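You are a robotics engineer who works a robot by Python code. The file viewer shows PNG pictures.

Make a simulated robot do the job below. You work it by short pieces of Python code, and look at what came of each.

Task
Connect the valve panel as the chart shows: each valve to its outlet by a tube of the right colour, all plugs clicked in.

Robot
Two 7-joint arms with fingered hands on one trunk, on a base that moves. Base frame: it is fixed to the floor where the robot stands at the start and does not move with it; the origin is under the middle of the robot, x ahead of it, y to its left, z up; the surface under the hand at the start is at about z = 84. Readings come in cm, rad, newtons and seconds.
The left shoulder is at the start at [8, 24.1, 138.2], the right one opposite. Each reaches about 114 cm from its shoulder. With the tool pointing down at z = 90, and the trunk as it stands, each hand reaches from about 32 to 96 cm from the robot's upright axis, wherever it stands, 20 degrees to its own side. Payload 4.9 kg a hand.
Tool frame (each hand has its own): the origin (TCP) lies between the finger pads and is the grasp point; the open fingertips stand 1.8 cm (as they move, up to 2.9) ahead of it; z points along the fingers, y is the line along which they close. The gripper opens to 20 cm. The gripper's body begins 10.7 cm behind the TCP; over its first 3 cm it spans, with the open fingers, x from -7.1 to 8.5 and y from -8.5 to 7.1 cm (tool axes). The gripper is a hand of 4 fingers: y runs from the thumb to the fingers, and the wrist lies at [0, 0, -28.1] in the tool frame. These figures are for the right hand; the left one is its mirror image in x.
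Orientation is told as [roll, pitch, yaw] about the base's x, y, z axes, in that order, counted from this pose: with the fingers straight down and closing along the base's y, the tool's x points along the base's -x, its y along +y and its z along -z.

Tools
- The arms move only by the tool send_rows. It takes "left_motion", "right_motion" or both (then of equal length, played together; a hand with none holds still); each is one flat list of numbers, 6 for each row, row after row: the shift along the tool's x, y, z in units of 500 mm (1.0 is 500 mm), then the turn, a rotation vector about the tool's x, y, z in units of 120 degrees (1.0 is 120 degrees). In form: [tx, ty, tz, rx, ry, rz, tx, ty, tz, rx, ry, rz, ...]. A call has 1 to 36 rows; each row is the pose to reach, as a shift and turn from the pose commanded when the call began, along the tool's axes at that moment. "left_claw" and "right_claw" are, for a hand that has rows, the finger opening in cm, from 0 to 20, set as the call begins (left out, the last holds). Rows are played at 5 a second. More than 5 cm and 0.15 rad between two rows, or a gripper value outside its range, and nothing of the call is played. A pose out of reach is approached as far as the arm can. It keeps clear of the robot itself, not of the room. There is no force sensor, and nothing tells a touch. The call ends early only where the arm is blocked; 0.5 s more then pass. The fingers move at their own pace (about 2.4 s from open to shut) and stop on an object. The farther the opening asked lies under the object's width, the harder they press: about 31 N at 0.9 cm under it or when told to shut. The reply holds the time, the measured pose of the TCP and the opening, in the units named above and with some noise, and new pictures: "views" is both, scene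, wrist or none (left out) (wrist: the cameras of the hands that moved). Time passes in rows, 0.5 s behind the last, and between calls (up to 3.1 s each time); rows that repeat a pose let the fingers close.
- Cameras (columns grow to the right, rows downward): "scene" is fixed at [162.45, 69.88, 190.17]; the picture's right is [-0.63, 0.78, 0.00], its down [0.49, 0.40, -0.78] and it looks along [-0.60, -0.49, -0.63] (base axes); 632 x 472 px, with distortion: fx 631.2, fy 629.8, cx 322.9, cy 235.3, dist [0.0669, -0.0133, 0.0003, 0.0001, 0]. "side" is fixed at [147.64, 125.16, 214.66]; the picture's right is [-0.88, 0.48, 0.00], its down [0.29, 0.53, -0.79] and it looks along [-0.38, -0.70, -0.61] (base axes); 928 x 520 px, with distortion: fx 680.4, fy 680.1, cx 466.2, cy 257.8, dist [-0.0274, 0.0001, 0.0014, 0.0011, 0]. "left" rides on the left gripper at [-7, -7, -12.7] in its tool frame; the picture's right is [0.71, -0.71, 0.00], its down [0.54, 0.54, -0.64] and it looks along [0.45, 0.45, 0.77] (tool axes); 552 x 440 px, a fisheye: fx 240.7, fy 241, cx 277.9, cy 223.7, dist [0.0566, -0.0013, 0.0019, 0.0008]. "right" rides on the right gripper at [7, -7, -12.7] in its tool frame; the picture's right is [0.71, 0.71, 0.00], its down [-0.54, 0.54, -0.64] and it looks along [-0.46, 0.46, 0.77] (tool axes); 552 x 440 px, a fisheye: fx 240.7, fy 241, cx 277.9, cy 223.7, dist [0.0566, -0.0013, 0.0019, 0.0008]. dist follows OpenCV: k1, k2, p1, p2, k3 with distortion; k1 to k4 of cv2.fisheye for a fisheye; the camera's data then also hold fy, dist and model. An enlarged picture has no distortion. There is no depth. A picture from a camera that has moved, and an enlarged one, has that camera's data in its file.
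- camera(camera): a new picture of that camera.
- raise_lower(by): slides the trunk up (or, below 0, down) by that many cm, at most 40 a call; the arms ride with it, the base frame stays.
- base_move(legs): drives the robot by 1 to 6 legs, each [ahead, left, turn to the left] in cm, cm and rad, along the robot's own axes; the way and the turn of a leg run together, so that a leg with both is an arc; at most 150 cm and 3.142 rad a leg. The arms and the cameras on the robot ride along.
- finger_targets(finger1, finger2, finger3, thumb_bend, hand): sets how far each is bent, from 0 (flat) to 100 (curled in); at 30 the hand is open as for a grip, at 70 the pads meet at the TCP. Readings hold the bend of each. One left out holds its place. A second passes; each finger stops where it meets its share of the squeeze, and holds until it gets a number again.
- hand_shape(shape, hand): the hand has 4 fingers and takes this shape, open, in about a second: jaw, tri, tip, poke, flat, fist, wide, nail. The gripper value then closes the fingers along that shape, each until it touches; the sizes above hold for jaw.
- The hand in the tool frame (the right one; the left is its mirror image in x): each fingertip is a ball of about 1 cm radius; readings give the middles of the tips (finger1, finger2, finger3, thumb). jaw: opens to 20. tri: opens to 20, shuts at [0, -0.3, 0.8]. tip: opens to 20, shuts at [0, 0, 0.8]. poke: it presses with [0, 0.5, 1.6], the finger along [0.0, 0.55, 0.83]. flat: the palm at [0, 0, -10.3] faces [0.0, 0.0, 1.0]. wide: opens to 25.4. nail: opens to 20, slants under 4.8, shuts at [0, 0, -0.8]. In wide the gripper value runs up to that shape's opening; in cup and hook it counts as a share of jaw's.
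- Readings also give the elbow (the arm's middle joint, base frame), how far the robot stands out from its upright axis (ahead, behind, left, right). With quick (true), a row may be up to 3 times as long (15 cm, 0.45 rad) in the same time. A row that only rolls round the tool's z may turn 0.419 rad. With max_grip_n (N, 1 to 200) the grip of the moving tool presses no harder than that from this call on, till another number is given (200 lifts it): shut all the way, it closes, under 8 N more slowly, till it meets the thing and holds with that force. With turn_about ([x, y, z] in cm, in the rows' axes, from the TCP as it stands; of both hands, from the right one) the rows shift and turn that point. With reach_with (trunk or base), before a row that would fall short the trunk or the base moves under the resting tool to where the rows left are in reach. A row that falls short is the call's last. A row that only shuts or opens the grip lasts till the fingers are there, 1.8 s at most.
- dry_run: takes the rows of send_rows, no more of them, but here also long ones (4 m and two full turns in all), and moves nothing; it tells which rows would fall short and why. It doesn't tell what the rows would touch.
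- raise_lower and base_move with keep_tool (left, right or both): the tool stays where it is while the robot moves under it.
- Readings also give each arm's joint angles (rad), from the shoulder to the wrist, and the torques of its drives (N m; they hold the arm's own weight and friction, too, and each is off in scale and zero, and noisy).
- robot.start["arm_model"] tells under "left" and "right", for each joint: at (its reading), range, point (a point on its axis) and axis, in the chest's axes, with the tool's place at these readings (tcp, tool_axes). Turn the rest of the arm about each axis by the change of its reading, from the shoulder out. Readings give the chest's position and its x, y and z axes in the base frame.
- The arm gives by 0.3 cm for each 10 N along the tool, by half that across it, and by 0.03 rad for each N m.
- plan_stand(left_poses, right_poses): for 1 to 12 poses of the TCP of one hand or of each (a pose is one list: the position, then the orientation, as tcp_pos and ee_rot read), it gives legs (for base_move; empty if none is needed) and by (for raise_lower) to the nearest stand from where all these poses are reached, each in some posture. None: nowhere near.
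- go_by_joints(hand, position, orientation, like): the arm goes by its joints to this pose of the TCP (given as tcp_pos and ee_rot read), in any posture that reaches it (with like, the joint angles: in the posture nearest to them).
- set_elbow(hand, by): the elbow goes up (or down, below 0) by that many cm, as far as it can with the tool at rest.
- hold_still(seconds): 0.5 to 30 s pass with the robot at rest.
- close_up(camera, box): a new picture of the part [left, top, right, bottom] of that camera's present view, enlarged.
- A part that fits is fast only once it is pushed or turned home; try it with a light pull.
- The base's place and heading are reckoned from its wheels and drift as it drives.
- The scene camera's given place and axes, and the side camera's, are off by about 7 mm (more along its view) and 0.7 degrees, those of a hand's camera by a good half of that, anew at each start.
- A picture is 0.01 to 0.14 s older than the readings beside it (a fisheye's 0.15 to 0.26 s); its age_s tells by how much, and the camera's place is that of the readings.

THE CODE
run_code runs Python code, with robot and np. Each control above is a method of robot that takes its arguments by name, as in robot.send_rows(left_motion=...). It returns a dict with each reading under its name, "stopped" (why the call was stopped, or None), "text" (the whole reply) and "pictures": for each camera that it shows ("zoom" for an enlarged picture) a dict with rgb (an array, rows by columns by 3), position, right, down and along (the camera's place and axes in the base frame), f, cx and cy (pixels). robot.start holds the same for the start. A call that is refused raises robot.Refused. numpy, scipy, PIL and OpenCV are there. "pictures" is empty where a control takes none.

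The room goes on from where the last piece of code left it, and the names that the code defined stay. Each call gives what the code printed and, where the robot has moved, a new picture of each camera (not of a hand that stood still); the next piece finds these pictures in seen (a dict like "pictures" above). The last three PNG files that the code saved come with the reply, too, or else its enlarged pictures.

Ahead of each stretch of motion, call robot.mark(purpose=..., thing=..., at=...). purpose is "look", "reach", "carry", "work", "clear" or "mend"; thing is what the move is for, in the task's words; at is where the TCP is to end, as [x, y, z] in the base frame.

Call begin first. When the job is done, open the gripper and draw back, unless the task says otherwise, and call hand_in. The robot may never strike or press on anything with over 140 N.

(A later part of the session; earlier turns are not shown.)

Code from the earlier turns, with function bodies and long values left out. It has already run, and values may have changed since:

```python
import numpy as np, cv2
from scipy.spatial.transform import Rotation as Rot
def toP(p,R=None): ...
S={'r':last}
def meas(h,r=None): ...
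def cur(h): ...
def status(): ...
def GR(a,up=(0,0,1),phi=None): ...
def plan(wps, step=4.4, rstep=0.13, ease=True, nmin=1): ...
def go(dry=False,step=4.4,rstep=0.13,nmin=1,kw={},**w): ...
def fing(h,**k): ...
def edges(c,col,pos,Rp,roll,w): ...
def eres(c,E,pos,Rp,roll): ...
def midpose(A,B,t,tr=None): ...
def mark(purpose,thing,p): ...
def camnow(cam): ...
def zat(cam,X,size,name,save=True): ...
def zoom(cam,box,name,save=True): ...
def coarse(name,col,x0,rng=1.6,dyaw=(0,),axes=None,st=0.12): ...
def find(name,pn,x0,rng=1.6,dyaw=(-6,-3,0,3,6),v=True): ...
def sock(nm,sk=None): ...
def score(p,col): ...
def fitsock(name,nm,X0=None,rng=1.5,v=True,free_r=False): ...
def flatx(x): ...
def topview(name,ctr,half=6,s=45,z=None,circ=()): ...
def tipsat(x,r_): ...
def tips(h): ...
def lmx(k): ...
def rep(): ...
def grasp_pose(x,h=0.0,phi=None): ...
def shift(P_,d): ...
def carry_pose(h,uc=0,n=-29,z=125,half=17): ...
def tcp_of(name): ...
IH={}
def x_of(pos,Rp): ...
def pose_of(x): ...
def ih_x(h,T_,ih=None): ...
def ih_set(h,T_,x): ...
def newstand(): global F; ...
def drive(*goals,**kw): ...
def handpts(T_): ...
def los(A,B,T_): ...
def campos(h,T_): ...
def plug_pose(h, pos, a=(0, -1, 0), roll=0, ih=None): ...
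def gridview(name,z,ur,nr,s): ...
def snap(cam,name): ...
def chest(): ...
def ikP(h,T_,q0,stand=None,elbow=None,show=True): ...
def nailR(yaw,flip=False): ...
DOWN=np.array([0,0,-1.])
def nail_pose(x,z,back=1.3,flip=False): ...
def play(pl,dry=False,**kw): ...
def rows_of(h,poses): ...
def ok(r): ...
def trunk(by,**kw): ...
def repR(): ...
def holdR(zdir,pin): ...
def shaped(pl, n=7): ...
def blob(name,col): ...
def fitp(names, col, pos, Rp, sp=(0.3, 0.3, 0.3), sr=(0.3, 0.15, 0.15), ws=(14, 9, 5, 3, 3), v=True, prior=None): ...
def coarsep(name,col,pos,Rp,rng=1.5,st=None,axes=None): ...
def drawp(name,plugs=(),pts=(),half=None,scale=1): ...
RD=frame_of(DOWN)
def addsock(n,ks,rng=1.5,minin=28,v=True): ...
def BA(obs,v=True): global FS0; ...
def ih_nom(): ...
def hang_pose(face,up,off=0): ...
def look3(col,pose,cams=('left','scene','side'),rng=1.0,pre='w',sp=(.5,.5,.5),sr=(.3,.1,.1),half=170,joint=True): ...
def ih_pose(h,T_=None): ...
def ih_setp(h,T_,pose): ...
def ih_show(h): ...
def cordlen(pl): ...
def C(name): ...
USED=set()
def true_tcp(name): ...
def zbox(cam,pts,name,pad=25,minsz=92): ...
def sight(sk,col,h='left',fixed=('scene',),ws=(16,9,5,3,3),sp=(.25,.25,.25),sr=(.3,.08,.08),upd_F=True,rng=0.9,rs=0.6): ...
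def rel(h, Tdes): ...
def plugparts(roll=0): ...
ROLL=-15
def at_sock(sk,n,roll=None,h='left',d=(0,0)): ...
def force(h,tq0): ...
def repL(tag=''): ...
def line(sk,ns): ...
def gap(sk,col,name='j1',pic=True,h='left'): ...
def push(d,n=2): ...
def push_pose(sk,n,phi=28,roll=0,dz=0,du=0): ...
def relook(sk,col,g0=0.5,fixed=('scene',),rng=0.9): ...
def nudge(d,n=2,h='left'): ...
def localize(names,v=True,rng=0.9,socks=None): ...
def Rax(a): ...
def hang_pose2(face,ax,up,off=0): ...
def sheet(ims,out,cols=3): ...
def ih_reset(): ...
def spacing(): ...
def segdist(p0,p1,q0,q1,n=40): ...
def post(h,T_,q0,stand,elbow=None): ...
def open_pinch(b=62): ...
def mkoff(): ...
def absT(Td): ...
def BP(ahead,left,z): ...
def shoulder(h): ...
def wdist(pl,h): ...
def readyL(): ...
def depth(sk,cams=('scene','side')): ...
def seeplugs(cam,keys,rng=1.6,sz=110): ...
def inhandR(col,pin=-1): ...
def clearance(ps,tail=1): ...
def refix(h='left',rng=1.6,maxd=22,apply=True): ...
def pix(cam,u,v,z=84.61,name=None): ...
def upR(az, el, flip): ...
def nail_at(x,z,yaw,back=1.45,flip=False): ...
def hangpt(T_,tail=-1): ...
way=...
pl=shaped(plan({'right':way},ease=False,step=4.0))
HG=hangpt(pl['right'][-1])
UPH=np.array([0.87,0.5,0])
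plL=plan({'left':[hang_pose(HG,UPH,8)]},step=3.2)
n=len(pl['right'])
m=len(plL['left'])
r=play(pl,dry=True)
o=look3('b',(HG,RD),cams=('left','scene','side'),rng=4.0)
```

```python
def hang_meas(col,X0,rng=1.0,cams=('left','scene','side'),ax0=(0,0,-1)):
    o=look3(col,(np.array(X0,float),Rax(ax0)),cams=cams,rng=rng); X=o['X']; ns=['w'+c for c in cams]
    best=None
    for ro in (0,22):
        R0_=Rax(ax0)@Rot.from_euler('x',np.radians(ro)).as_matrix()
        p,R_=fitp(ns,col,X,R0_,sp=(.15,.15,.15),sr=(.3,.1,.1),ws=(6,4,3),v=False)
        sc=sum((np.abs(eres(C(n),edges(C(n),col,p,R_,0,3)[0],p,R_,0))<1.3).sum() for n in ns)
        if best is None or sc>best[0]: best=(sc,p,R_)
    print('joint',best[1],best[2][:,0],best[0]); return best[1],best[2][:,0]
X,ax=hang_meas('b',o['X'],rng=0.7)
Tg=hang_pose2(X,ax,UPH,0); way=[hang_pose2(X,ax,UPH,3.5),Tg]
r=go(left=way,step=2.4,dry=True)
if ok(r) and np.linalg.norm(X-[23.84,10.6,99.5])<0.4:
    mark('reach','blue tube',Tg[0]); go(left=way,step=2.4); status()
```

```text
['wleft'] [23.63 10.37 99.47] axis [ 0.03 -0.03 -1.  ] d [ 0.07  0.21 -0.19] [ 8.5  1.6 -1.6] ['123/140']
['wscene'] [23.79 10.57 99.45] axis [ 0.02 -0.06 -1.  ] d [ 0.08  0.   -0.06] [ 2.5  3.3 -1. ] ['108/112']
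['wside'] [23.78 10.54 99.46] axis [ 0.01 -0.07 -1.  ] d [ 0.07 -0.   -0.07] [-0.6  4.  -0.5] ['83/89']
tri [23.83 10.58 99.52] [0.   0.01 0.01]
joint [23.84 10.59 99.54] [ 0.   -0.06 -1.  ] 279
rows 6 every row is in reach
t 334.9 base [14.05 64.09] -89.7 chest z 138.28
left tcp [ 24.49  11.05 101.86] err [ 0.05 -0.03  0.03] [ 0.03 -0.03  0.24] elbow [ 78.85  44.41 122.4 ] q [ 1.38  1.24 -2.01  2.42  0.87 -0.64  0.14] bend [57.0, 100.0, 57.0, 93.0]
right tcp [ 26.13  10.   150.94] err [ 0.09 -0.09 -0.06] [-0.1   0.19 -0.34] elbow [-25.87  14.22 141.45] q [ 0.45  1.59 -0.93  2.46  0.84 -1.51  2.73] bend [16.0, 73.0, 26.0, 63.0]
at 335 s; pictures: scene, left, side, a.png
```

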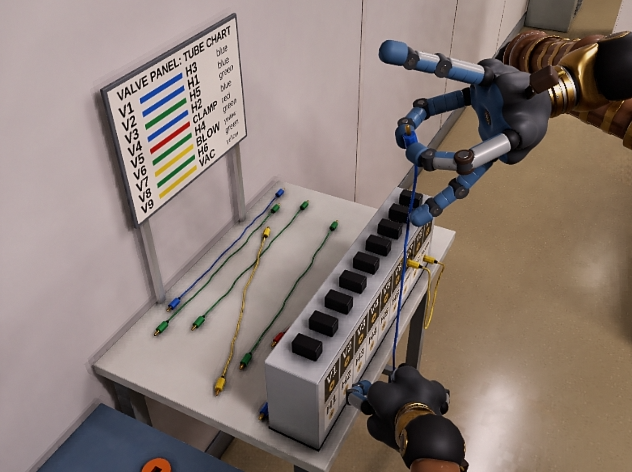

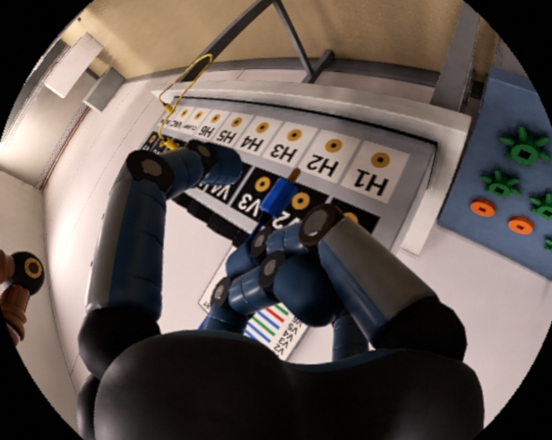

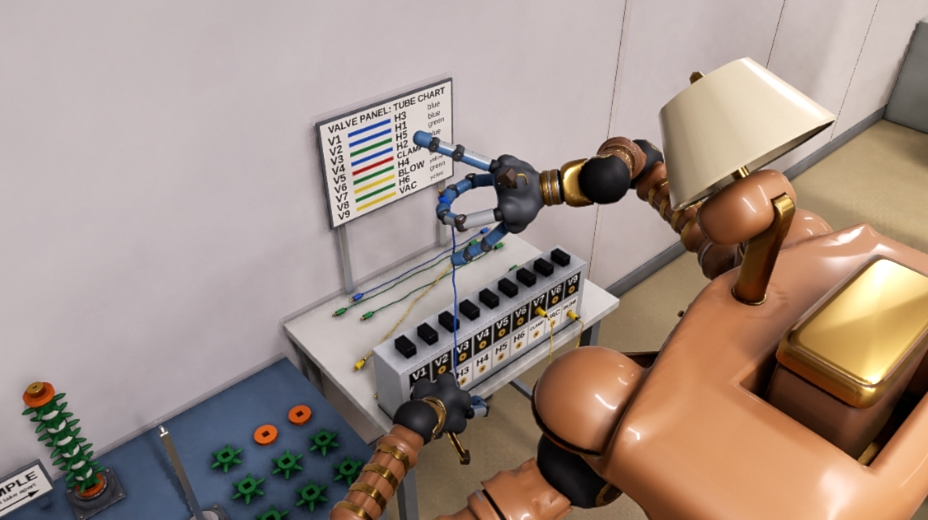

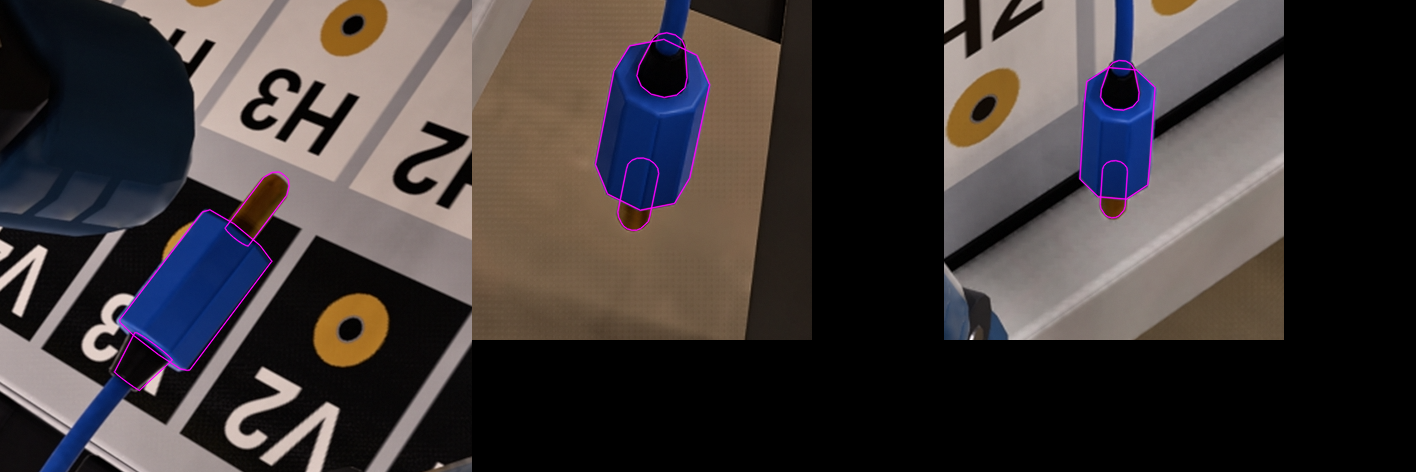

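```python
def inhandL(col,closed=False):
    T_=toP(*meas('left')); ih_reset() if closed else IH.update(left=ih_nom()); P0=ih_pose('left',T_); zat('left',P0[0],92,'i1',0); best=None
    p0,_=coarsep('i1',col,*P0,rng=0.8)
    for ro in (0,22):
        R0_=P0[1]@Rot.from_euler('x',np.radians(ro)).as_matrix()
        p,R_=fitp(['i1'],col,p0,R0_,sp=(.3,.3,.3),sr=(.3,.08,.08),ws=(10,6,4,3),v=False)
        sc=(np.abs(eres(C('i1'),edges(C('i1'),col,p,R_,0,3)[0],p,R_,0))<1.3).sum()
        if best is None or sc>best[0]: best=(sc,p,R_)
    ih_setp('left',T_,best[1:]); ih_show('left'); print('edges',best[0]); return drawp('i1',[best[1:]])
im=inhandL('b'); zat('side',X,100,'s2',0); sheet([im,C('s2')['rgb']],'a',2)
ih_reset()
def carry_plan(sk,wayR,nface=2.5,roll=0,lead=3):
    Tg=cur('left'); Tp=plug_pose('left',sock(sk)+[0,nface,0],roll=roll); Tm=midpose(Tg,Tp,0.35,0.6); Tm=(np.array([Tm[0][0],max(Tm[0][1],10.5),Tm[0][2]]),Tm[1])
    plL=plan({'left':[Tm,shift(Tp,[0,2.5,0]),Tp]},rstep=0.135)['left']
    if not wayR: return {'left':plL}
    plR=plan({'right':wayR})['right']; n=max(len(plR),len(plL)+lead)
    return {'left':[Tg]*(n-len(plL))+plL,'right':plR+[plR[-1]]*(n-len(plR))}
wayR=[(np.array([10,11,138.]),upR(-20,15,True)),(np.array([1,15,106.]),upR(-18,28,True))]
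pl=carry_plan('V1',wayR); print(cordlen(pl),wdist(pl,'left'),wdist(pl,'right')); r=play(pl,dry=True)
```

```text
left face from pinch (ax,left,up) [ 1.98 -0.31 -0.54] axis left/up deg [0.8 1.6]
edges 172
[48. 46. 44. 42. 40. 37. 35. 33. 31. 29. 27. 26. 25. 25. 25. 25. 25. 25. 26. 26. 26. 27. 28.] [39. 39. 39. 39. 39. 39. 39. 39. 39. 39. 38. 38. 38. 38. 37. 37. 37. 37. 37. 37. 37. 39. 40.] [36. 35. 35. 36. 37. 37. 37. 37. 37. 38. 39. 39. 40. 40. 40. 40. 40. 40. 40. 40. 40. 40. 40.]
rows 23 every row is in reach
at 345 s; pictures: scene, side, a.png
```

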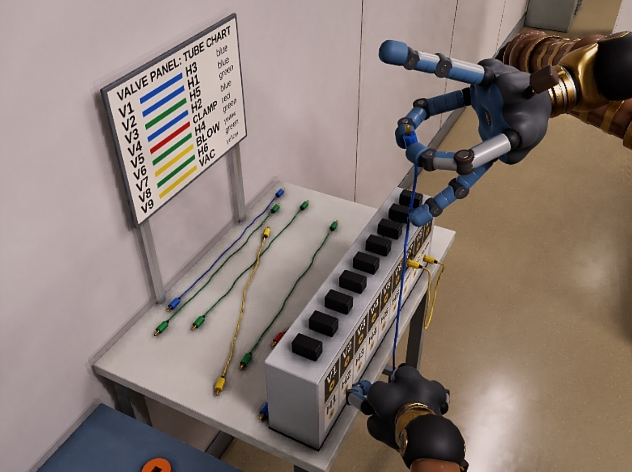

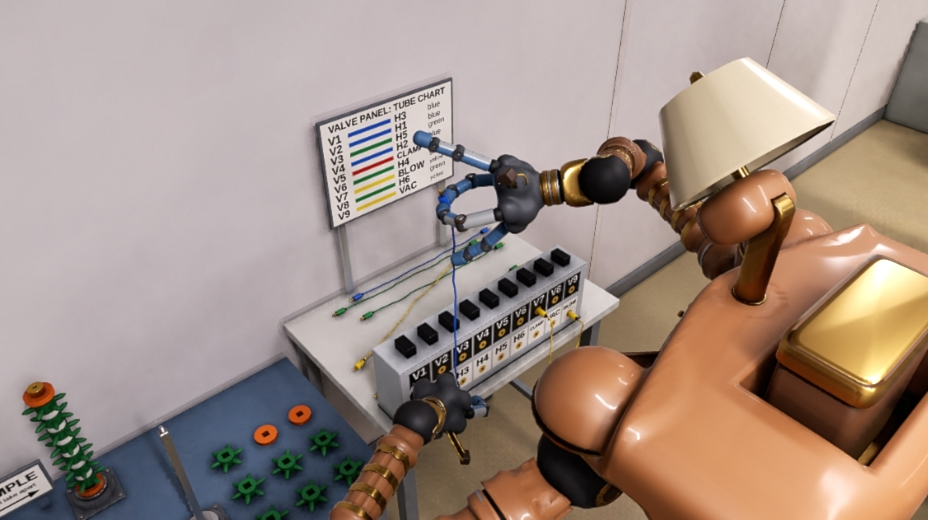

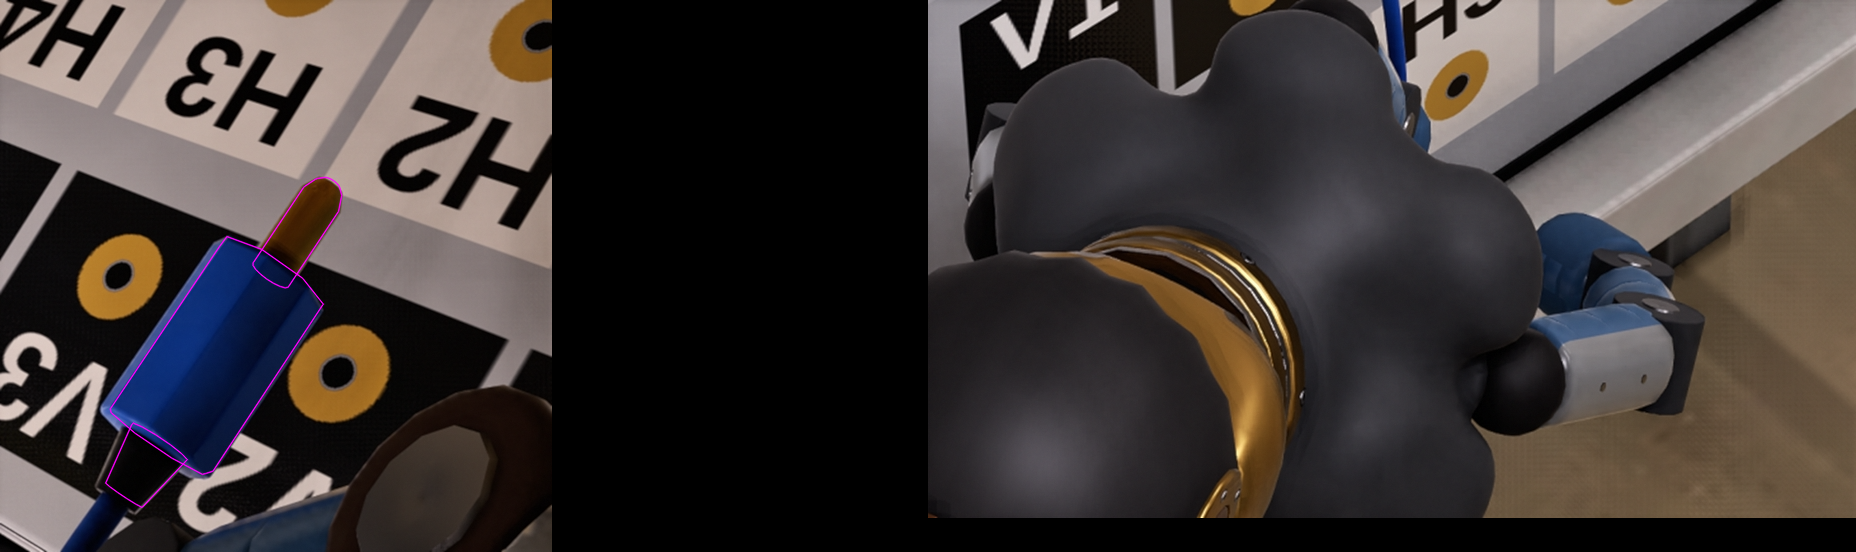

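```python
def close_pinch():
    fing('left',finger1=70,finger3=70); print('bend',S['r']['left_bend'],'spacing %.2f'%spacing()); return 2.6<spacing()<3.9
ih_reset()
pl=carry_plan('V1',wayR,nface=2.7,roll=ROLL); r=play(pl,dry=True)
if ok(r) and close_pinch():
    mark('carry','blue tube',pl['left'][-1][0]); play(pl); status(); print(spacing(),S['r']['right_opening'])
```

```text
rows 24 every row is in reach
bend [66.0, 100.0, 66.0, 92.0] spacing 3.57
t 357.3 base [14.05 64.09] -89.7 chest z 138.34
left tcp [25.48  5.35 98.17] err [ 0.14  0.08 -0.23] [-0.02 -0.07 -0.09] elbow [ 50.51  13.41 145.74] q [ 0.35  1.79 -2.26  2.32  0.72 -1.48 -1.03] bend [67.0, 100.0, 67.0, 93.0]
right tcp [  0.97  15.11 105.91] err [-0.03  0.11 -0.09] [0.07 0.04 0.16] elbow [-36.55  58.31 102.25] q [ 1.82  0.65 -1.79  2.37  1.48 -1.26  0.83] bend [16.0, 73.0, 26.0, 63.0]
2.970892121905472 1.05
at 358 s; pictures: scene, right, left, side
```

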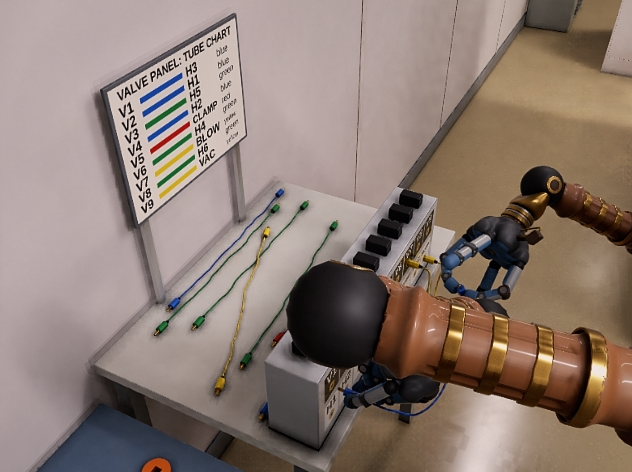

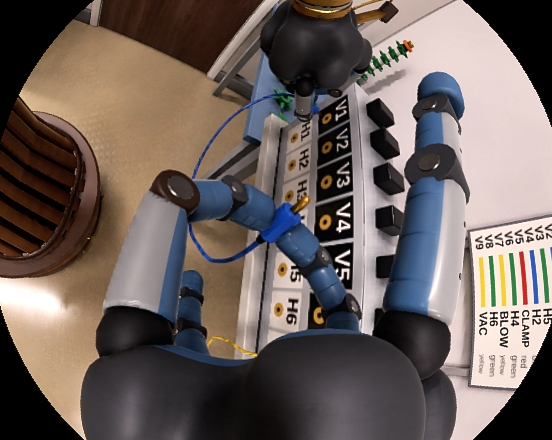

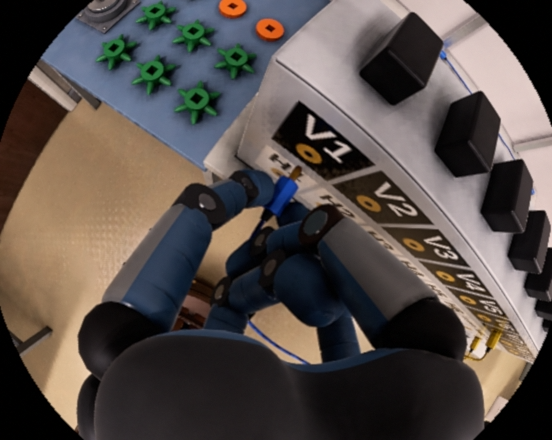

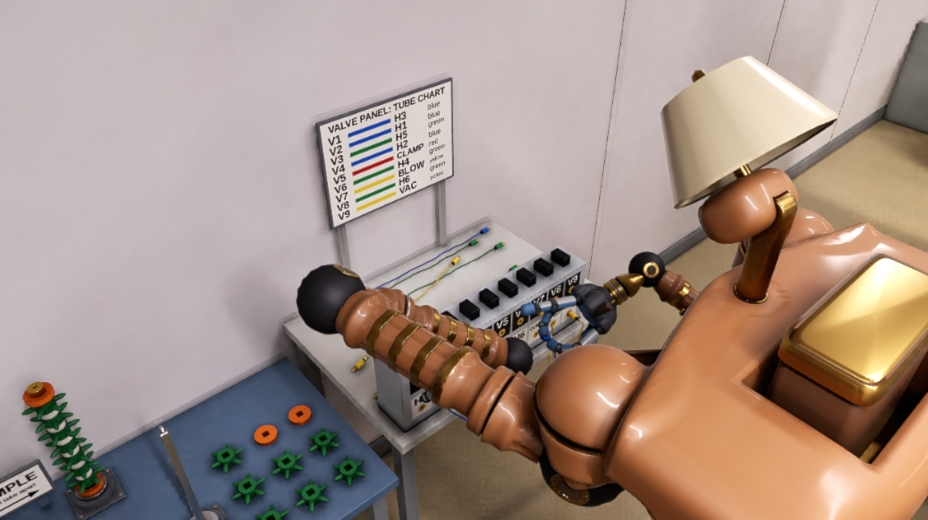

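```python
f1=sight('V1','b'); print(S['r']['left_fingertips']); TQ0=np.array(S['r']['left_joint torques'])
```

```text
left [('V1', 60), ('H1', 39), ('V1', 60), ('V2', 60), ('V3', 60)] shift [-0.12 -0.09  0.18] rot [-0.02  0.01  0.02] res 0.4
scene [('V1', 60), ('H2', 25)] shift [-0.01 -0.02  0.01] rot [ 0. -0.  0.] res 0.3
['i1', 'iscene'] [25.55  2.65 97.44] axis [-0.01 -1.    0.01] d [ 0.06  0.03 -0.08] [ 2.3 -0.5 -0.3] ['138/204', '79/129']
left face from pinch (ax,left,up) [ 2.07  0.03 -0.26] axis left/up deg [-0.3  0.5]
tip - socket (u,n,z) [-0.03  1.2  -0.1 ] face [-0.02  2.65 -0.1 ] axis err deg (u,z) [-0.5  0.4]
[[-1.48, -0.12, 1.13], [0.0, -2.4, -7.77], [1.49, -0.05, 1.11], [-0.01, 2.68, -3.43]]
at 358 s; pictures: a.png
```

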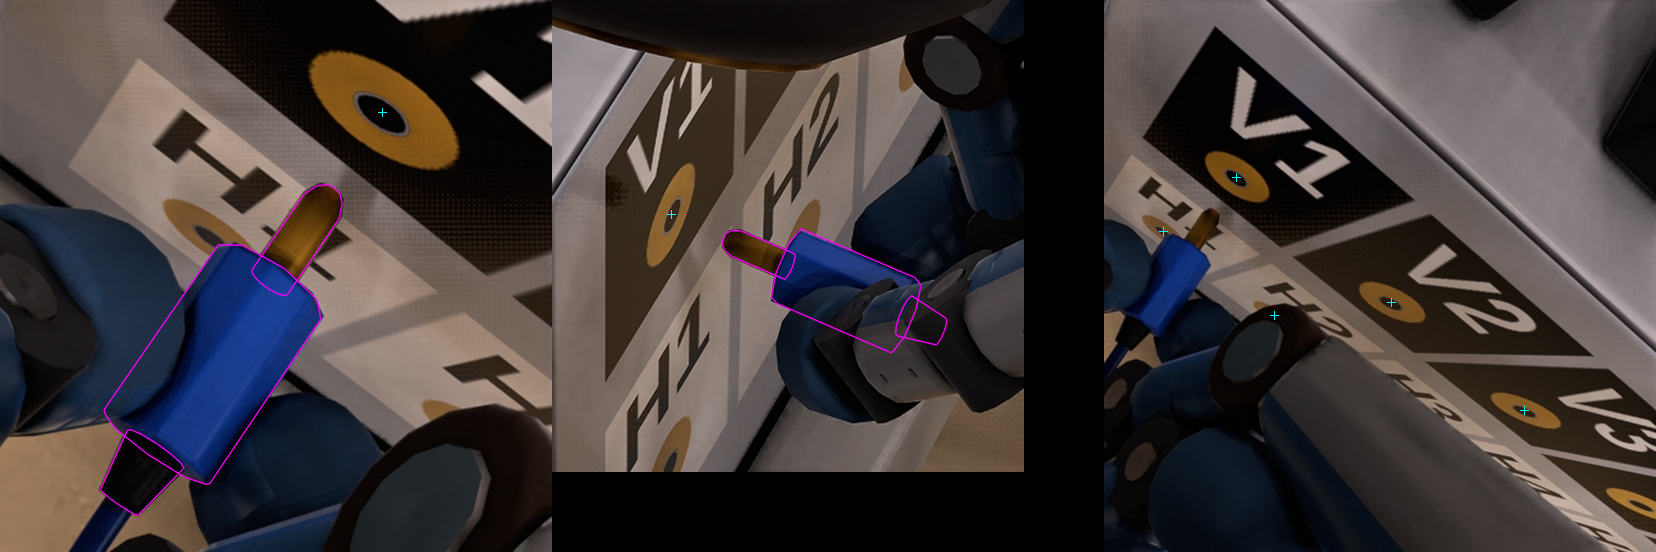

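```python
mark('work','blue tube',at_sock('V1',0.4)[0]); play({'left':line('V1',[2.1,1.7,1.4,1.1,0.75,0.35])}); repL('in')
```

```text
in err [0.09 0.29 0.04] F on plug [ 1. -5.  1.] tips [-1.46  0.13  1.09  1.48  0.11  1.11]
at 359 s; pictures: scene, left, side
```

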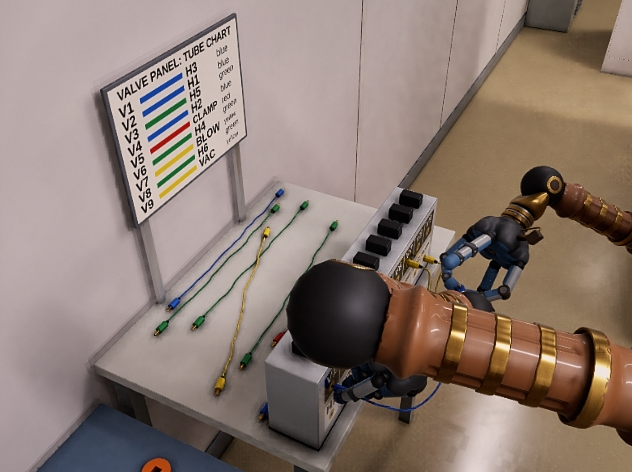

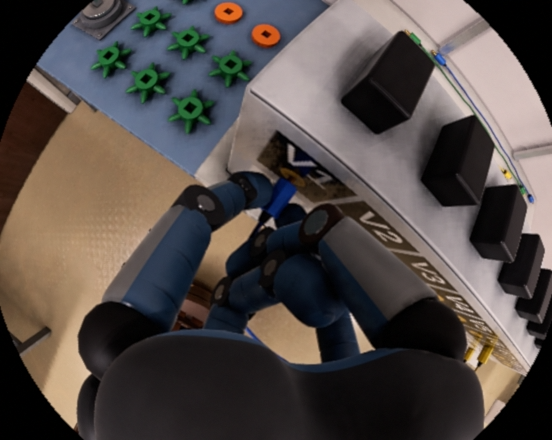

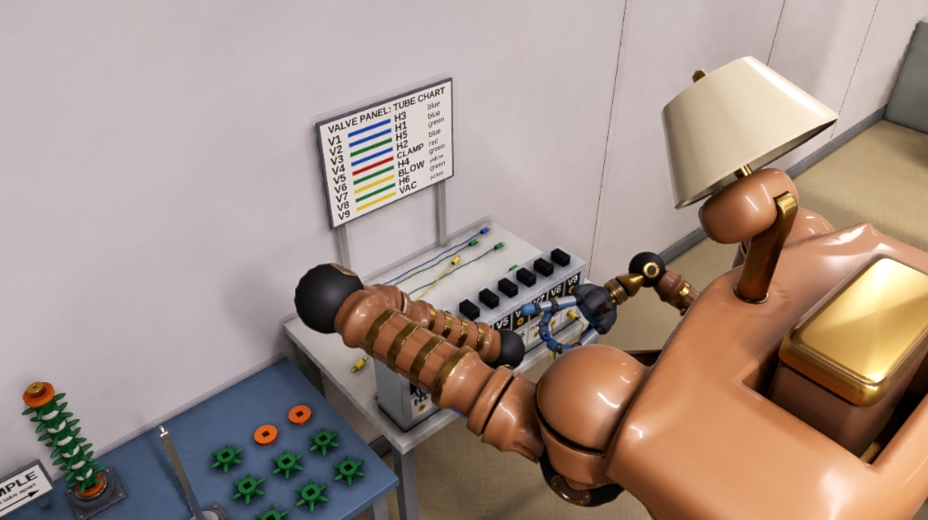

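```python
ims=relook('V1','b'); sheet(ims,'a',2); repL(); mkoff()
def level_way(sk,gap):
    return [absT(push_pose(sk,gap+2.05,30,roll=-8,dz=-0.1)),absT(push_pose(sk,gap+2.15,3,dz=-0.25))]
r=go(left=level_way('V1',S['gap']),rstep=0.14,dry=True)
```

```text
left no sockets
gap 0.60 axis(u,z) [2.3 3.4] 80 tips [ 1.56  2.53  0.41 -1.27  2.49 -0.37]
 err [0.09 0.29 0.04] F on plug [ 1. -5.  1.] tips [-1.46  0.13  1.09  1.48  0.11  1.11]
rows 8 every row is in reach
at 359 s; pictures: scene, side, a.png
```

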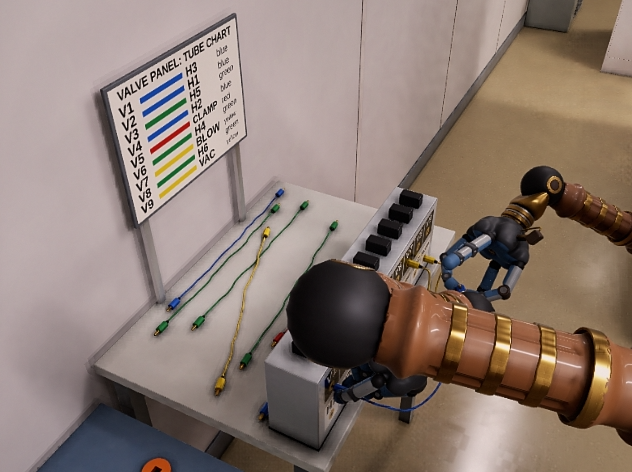

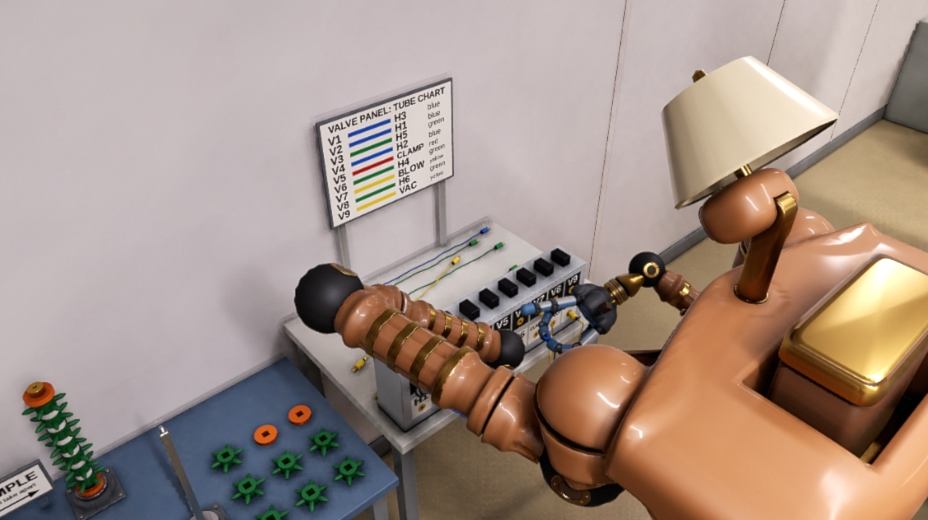

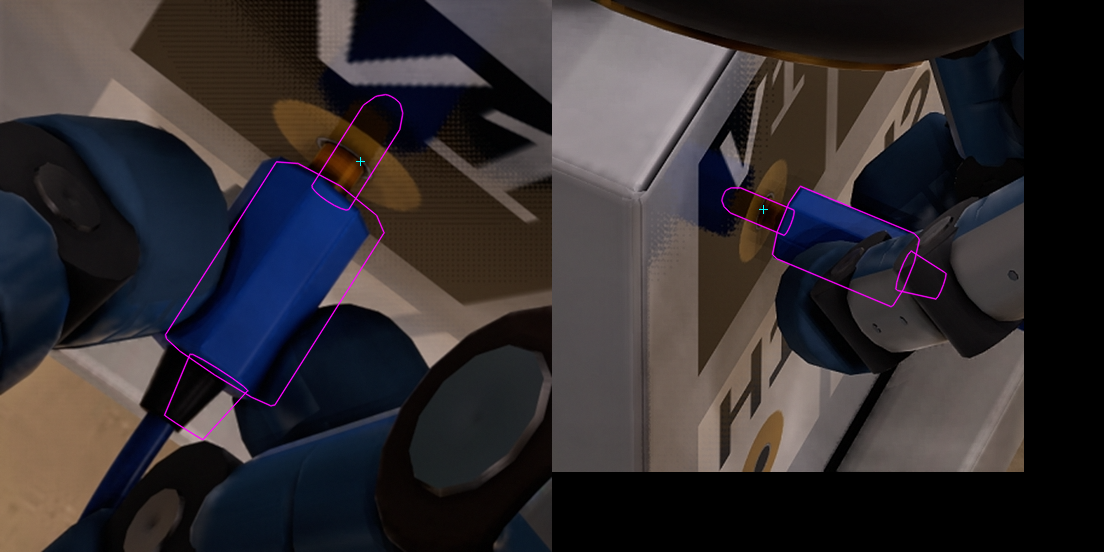

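```python
S['off']=(np.array([-0.12,-0.09,0.15]),np.eye(3))
def level_way(sk,gap):
    return [absT(push_pose(sk,gap+2.05,30,roll=-8,dz=-0.05)),absT(push_pose(sk,gap+2.15,3,dz=-0.15))]
open_pinch(62); go(left=level_way('V1',0.55),rstep=0.14); status()
```

```text
bend [62.0, 100.0, 62.0, 92.0] spacing 6.10
t 363.0 base [14.05 64.09] -89.7 chest z 138.21
left tcp [25.83  3.63 97.32] err [ 0.14 -0.06  0.03] [ 0.31 -0.11  0.09] elbow [ 55.83  17.39 123.66] q [ 0.47  1.32 -2.56  2.17 -0.55 -1.98 -0.93] bend [62.0, 100.0, 62.0, 93.0]
right tcp [  0.97  15.11 105.91] err [-0.03  0.11 -0.09] [0.07 0.04 0.16] elbow [-36.49  57.86 102.23] q [ 1.81  0.65 -1.78  2.38  1.48 -1.26  0.84] bend [16.0, 73.0, 26.0, 63.0]
at 363 s; pictures: scene, left, side
```

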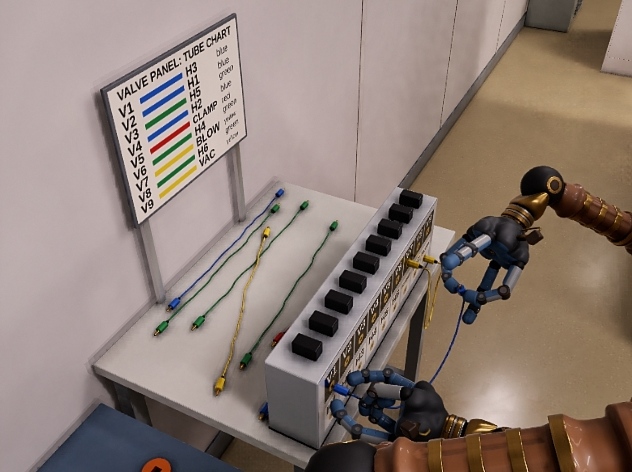

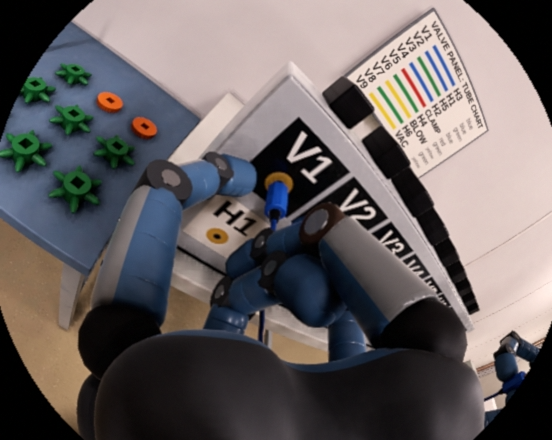

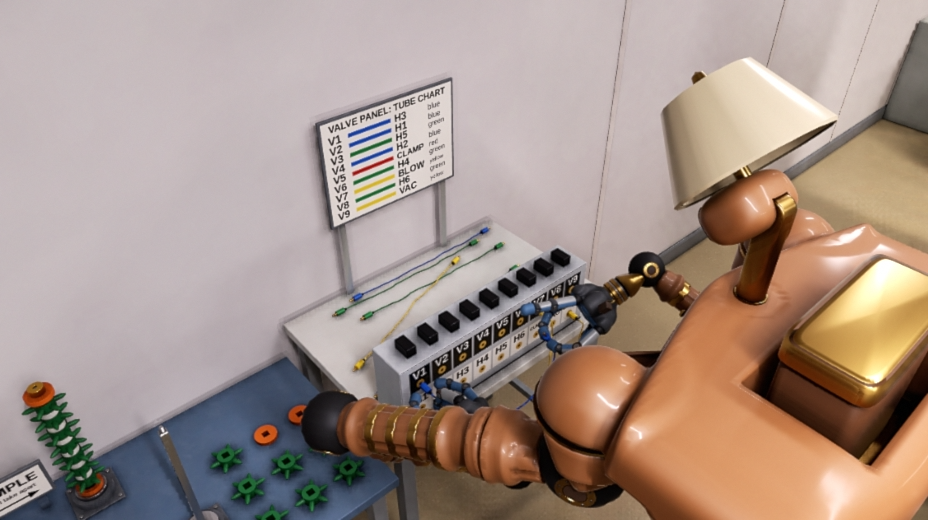

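```python
ims=relook('V1','b'); sheet(ims,'a',2)
```

```text
left [('H1', 60)] shift [-0.27  0.01  0.11] rot [-0.    0.01 -0.  ] res 0.0
scene no sockets
gap 0.66 axis(u,z) [0.7 3.8] 175 tips [ 2.9   2.62 -0.2  -3.    2.57 -0.31]
at 369 s; pictures: a.png
```

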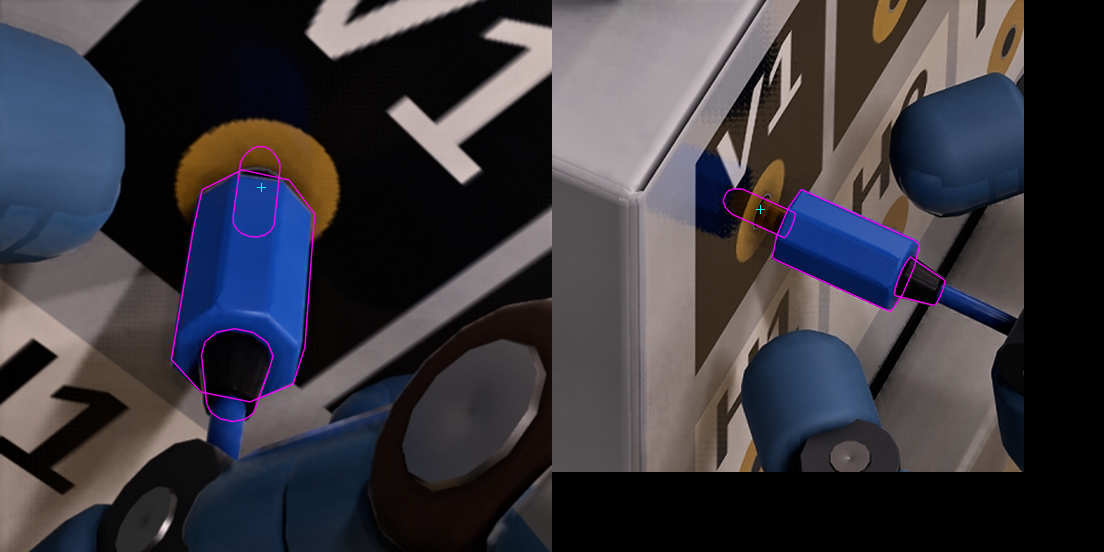

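```python
def press(gap,tips_=None,extra=0.85):
    t=S['tips'].mean(0) if tips_ is None else tips_
    T_=cur('left'); d=np.array([-t[0],-(gap+extra),-t[2]-0.05]); fr=(0.25,0.5,0.7,0.87,1.0)
    pl={'left':[shift(T_,[d[0]*min(1,2*f),d[1]*f,d[2]*min(1,2*f)]) for f in fr]}
    r=play(pl,dry=True)
    if ok(r) and close_pinch():
        global TQ0; TQ0=np.array(S['r']['left_joint torques']); S['e0']=toP(*meas('left'))[0]-cur('left')[0]
        play(pl); repL('push'); print('e0',S['e0'],'spacing %.2f'%spacing())
press(0.66)
```

```text
rows 5 every row is in reach
bend [67.0, 100.0, 66.0, 93.0] spacing 2.96
push err [-0.09  0.23 -0.01] F on plug [-1. -7.  1.] tips [-1.44 -0.04  0.98  1.23 -0.05  1.06]
e0 [ 0.11  0.05 -0.04] spacing 2.67
at 377 s; pictures: scene, left, side
```

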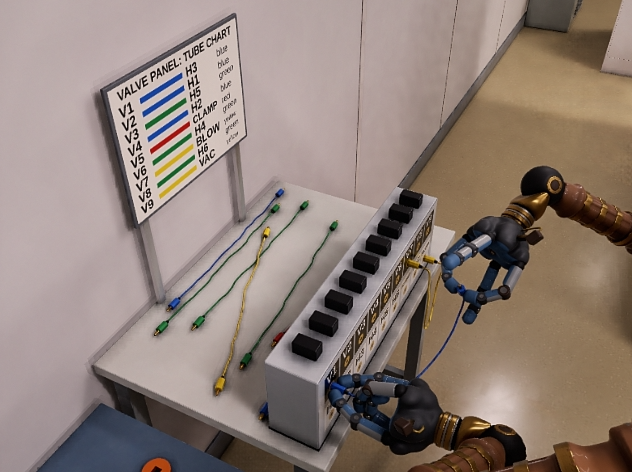

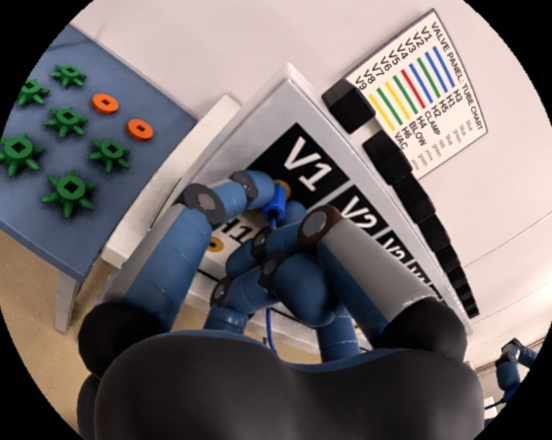

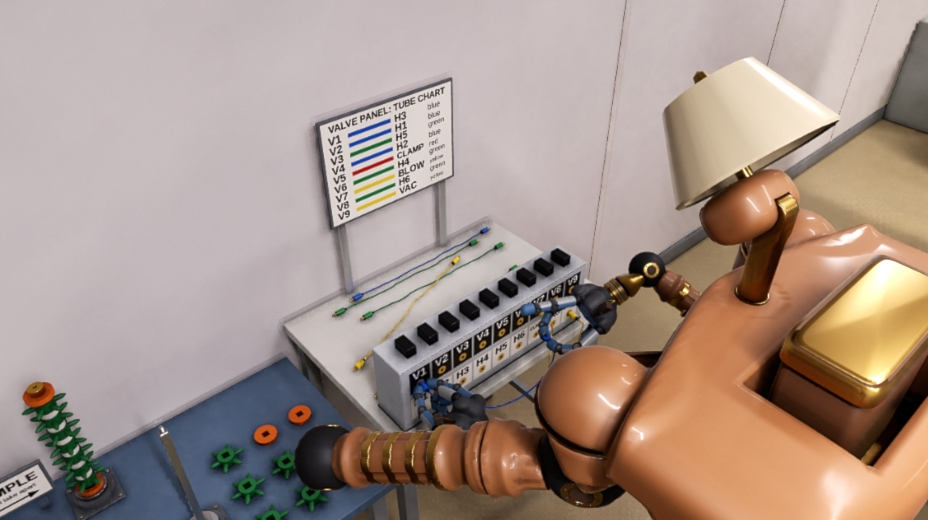

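```python
ims=relook('V1','b'); repL(); sheet(ims+depth('V1',('scene',)),'a',3); status()
```

```text
left [('H1', 37)] shift [-0.2  -0.1   0.18] rot [ 0.    0.01 -0.  ] res 0.1
gap 0.01 axis(u,z) [-0.2  1.2] 81 tips [ 1.33  1.44 -0.09 -1.34  1.36 -0.08]
 err [-0.09  0.23 -0.01] F on plug [-1. -7.  1.] tips [-1.44 -0.04  0.98  1.23 -0.05  1.06]
V1 ['scene gap 0.04 ax [-1.3  0.4] n56']
t 376.3 base [14.04 64.1 ] -89.7 chest z 138.29
left tcp [25.66  2.41 97.49] err [-0.09  0.23 -0.01] [0.08 0.   0.09] elbow [ 59.48  20.5  120.59] q [ 0.59  1.24 -2.49  2.15 -0.65 -1.87 -1.05] bend [67.0, 100.0, 68.0, 94.0]
right tcp [  0.84  15.17 106.12] err [-0.16  0.17  0.12] [0.07 0.04 0.16] elbow [-36.13  57.91 102.04] q [ 1.81  0.65 -1.78  2.37  1.48 -1.26  0.84] bend [16.0, 73.0, 26.0, 63.0]
at 377 s; pictures: a.png
```

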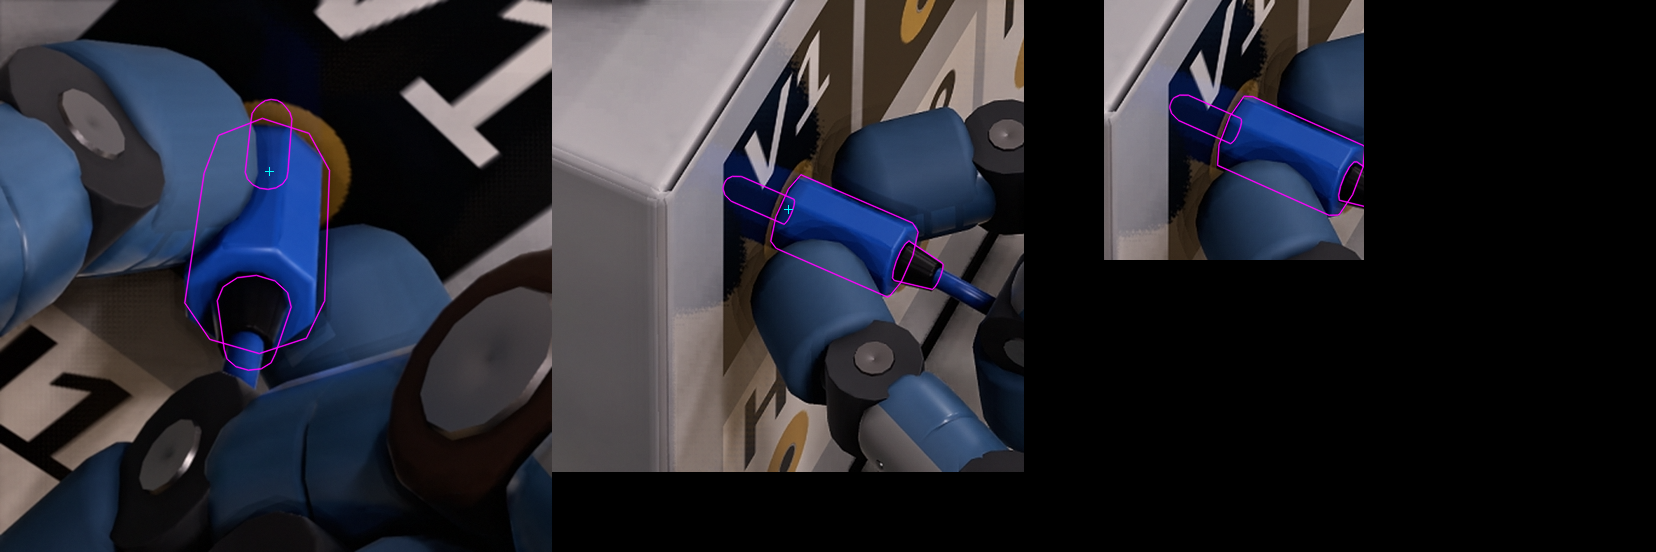

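```python
def pull(extra=0.5):
    e=toP(*meas('left'))[0]-cur('left')[0]; d=max(0,e[1]-S['e0'][1])+extra
    nudge([0,d,0],3); repL('pull %.2f'%d); print('spacing %.2f'%spacing())
pull(0.6)
```

```text
pull 0.78 err [-0.02 -0.24  0.09] F on plug [-1. 11.  2.] tips [-1.26 -0.03  1.04  1.36 -0.05  1.1 ]
spacing 2.62
at 378 s; pictures: scene, side
```

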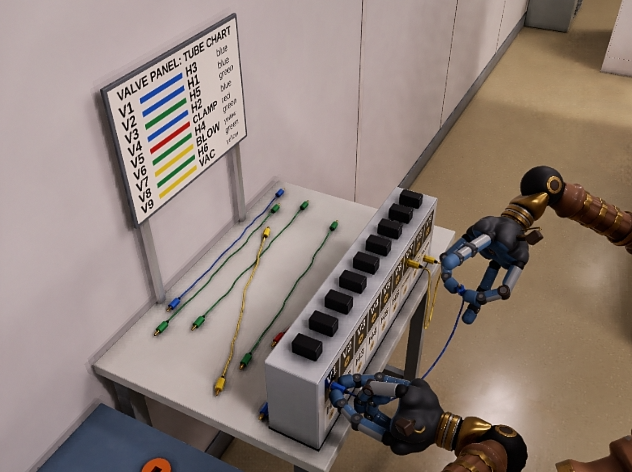

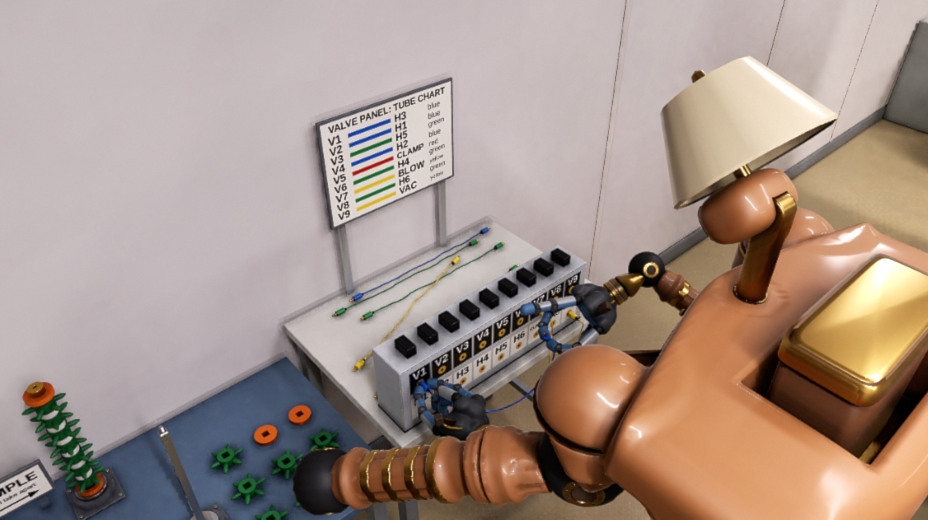

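```python
ims=relook('V1','b'); repL(); sheet(ims+depth('V1',('scene',)),'a',3)
```

```text
left [('H1', 37)] shift [-0.23 -0.03  0.13] rot [-0.    0.01 -0.  ] res 0.1
gap 0.01 axis(u,z) [1.2 0.2] 123 tips [ 1.24  1.6   0.11 -1.38  1.53  0.12]
 err [-0.02 -0.24  0.09] F on plug [-1. 11.  2.] tips [-1.26 -0.03  1.04  1.36 -0.05  1.1 ]
V1 ['scene gap 0.04 ax [-0.4 -0.3] n52']
at 378 s; pictures: a.png
```

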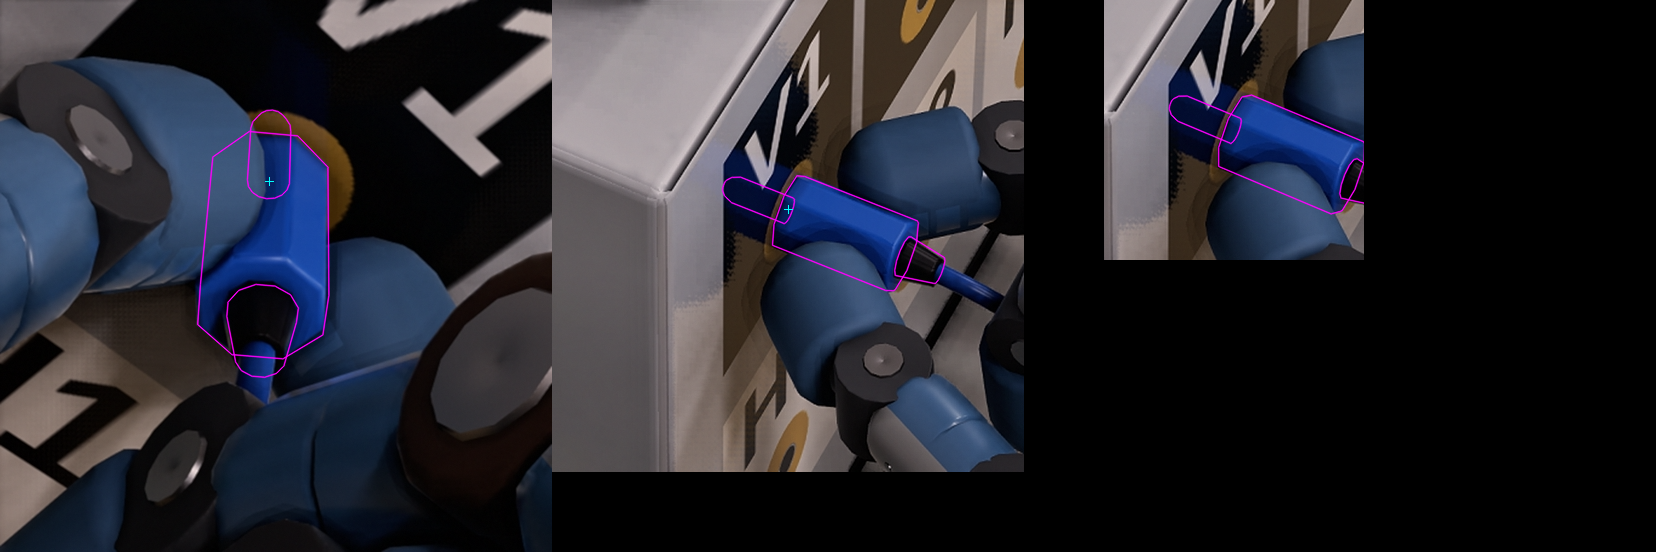

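```python
USED.add('V1')
def sideR(az,el):
    z=np.array([np.cos(np.radians(az))*np.cos(np.radians(el)),np.sin(np.radians(az))*np.cos(np.radians(el)),-np.sin(np.radians(el))])
    x=np.array([-np.sin(np.radians(az)),np.cos(np.radians(az)),0]); return np.stack([x,np.cross(z,x),z],1)
def hangof(sk): return sock(sk)+[0,4.2,-48.7]
def release_pose(sk,flip,az=-55,el=48):
    R=sideR(az,el); pin=R[:,0]*(1 if flip else -1); return hangof(sk)+4.0*pin+[0,2.0 if flip else 4.5,5.9]+0.8*R[:,2]*[1,1,0],R
TL=cur('left'); TR=cur('right'); Trel=release_pose('V1',True); print(Trel[0])
UPH=np.array([0.45,0.89,0]); Lw=(np.array([43,24,66.]),GR(DOWN,UPH))
wL=[shift(TL,[0.5,7.5,0.5]),(np.array([38,17,92.]),midpose(TL,Lw,0.35)[1]),Lw]
wR=[(TR[0]+[1,0,-6],midpose(TR,Trel,0.1)[1]),(np.array([12,15,74.]),midpose(TR,Trel,0.6)[1]),Trel]
pl=plan(dict(left=wL,right=wR)); print(wdist(pl,'left'),wdist(pl,'right'),[round(float(np.linalg.norm(p-sock('V1')-[0,3.4,0])),1) for p,_ in pl['right']])
r=play(pl,dry=True)
```

```text
[29.16  8.06 54.75]
[47. 45. 44. 43. 42. 42. 41. 40. 40. 39. 39. 38. 38. 38. 39. 39. 40. 41. 43. 44. 46. 48. 50. 52. 54. 57. 58.] [41. 42. 43. 44. 45. 47. 48. 49. 50. 52. 53. 55. 57. 59. 61. 63. 64. 66. 68. 69. 71. 72. 73. 74. 75. 76. 76.] [27.9, 26.8, 25.7, 25.0, 24.9, 25.2, 25.7, 26.4, 27.2, 28.2, 29.3, 30.6, 31.9, 33.3, 34.7, 36.0, 37.2, 38.3, 39.4, 40.3, 41.1, 41.8, 42.3, 42.8, 43.0, 43.2, 43.2]
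rows 27 left hand would fall short: row 3, 4, 5, 6, 7, 8, 9, 10, 11, 12, 13, 14, 15, 16, 17, 18, 19, 20, 21, 22, 23, 24, 25, 26, 27 (row 3: joint 3 at its end (1 is at the shoulder); short by 1.2 cm and 0.017 rad; another posture of the arm reaches the last pose; with
at 378 s; pictures: scene, side
```

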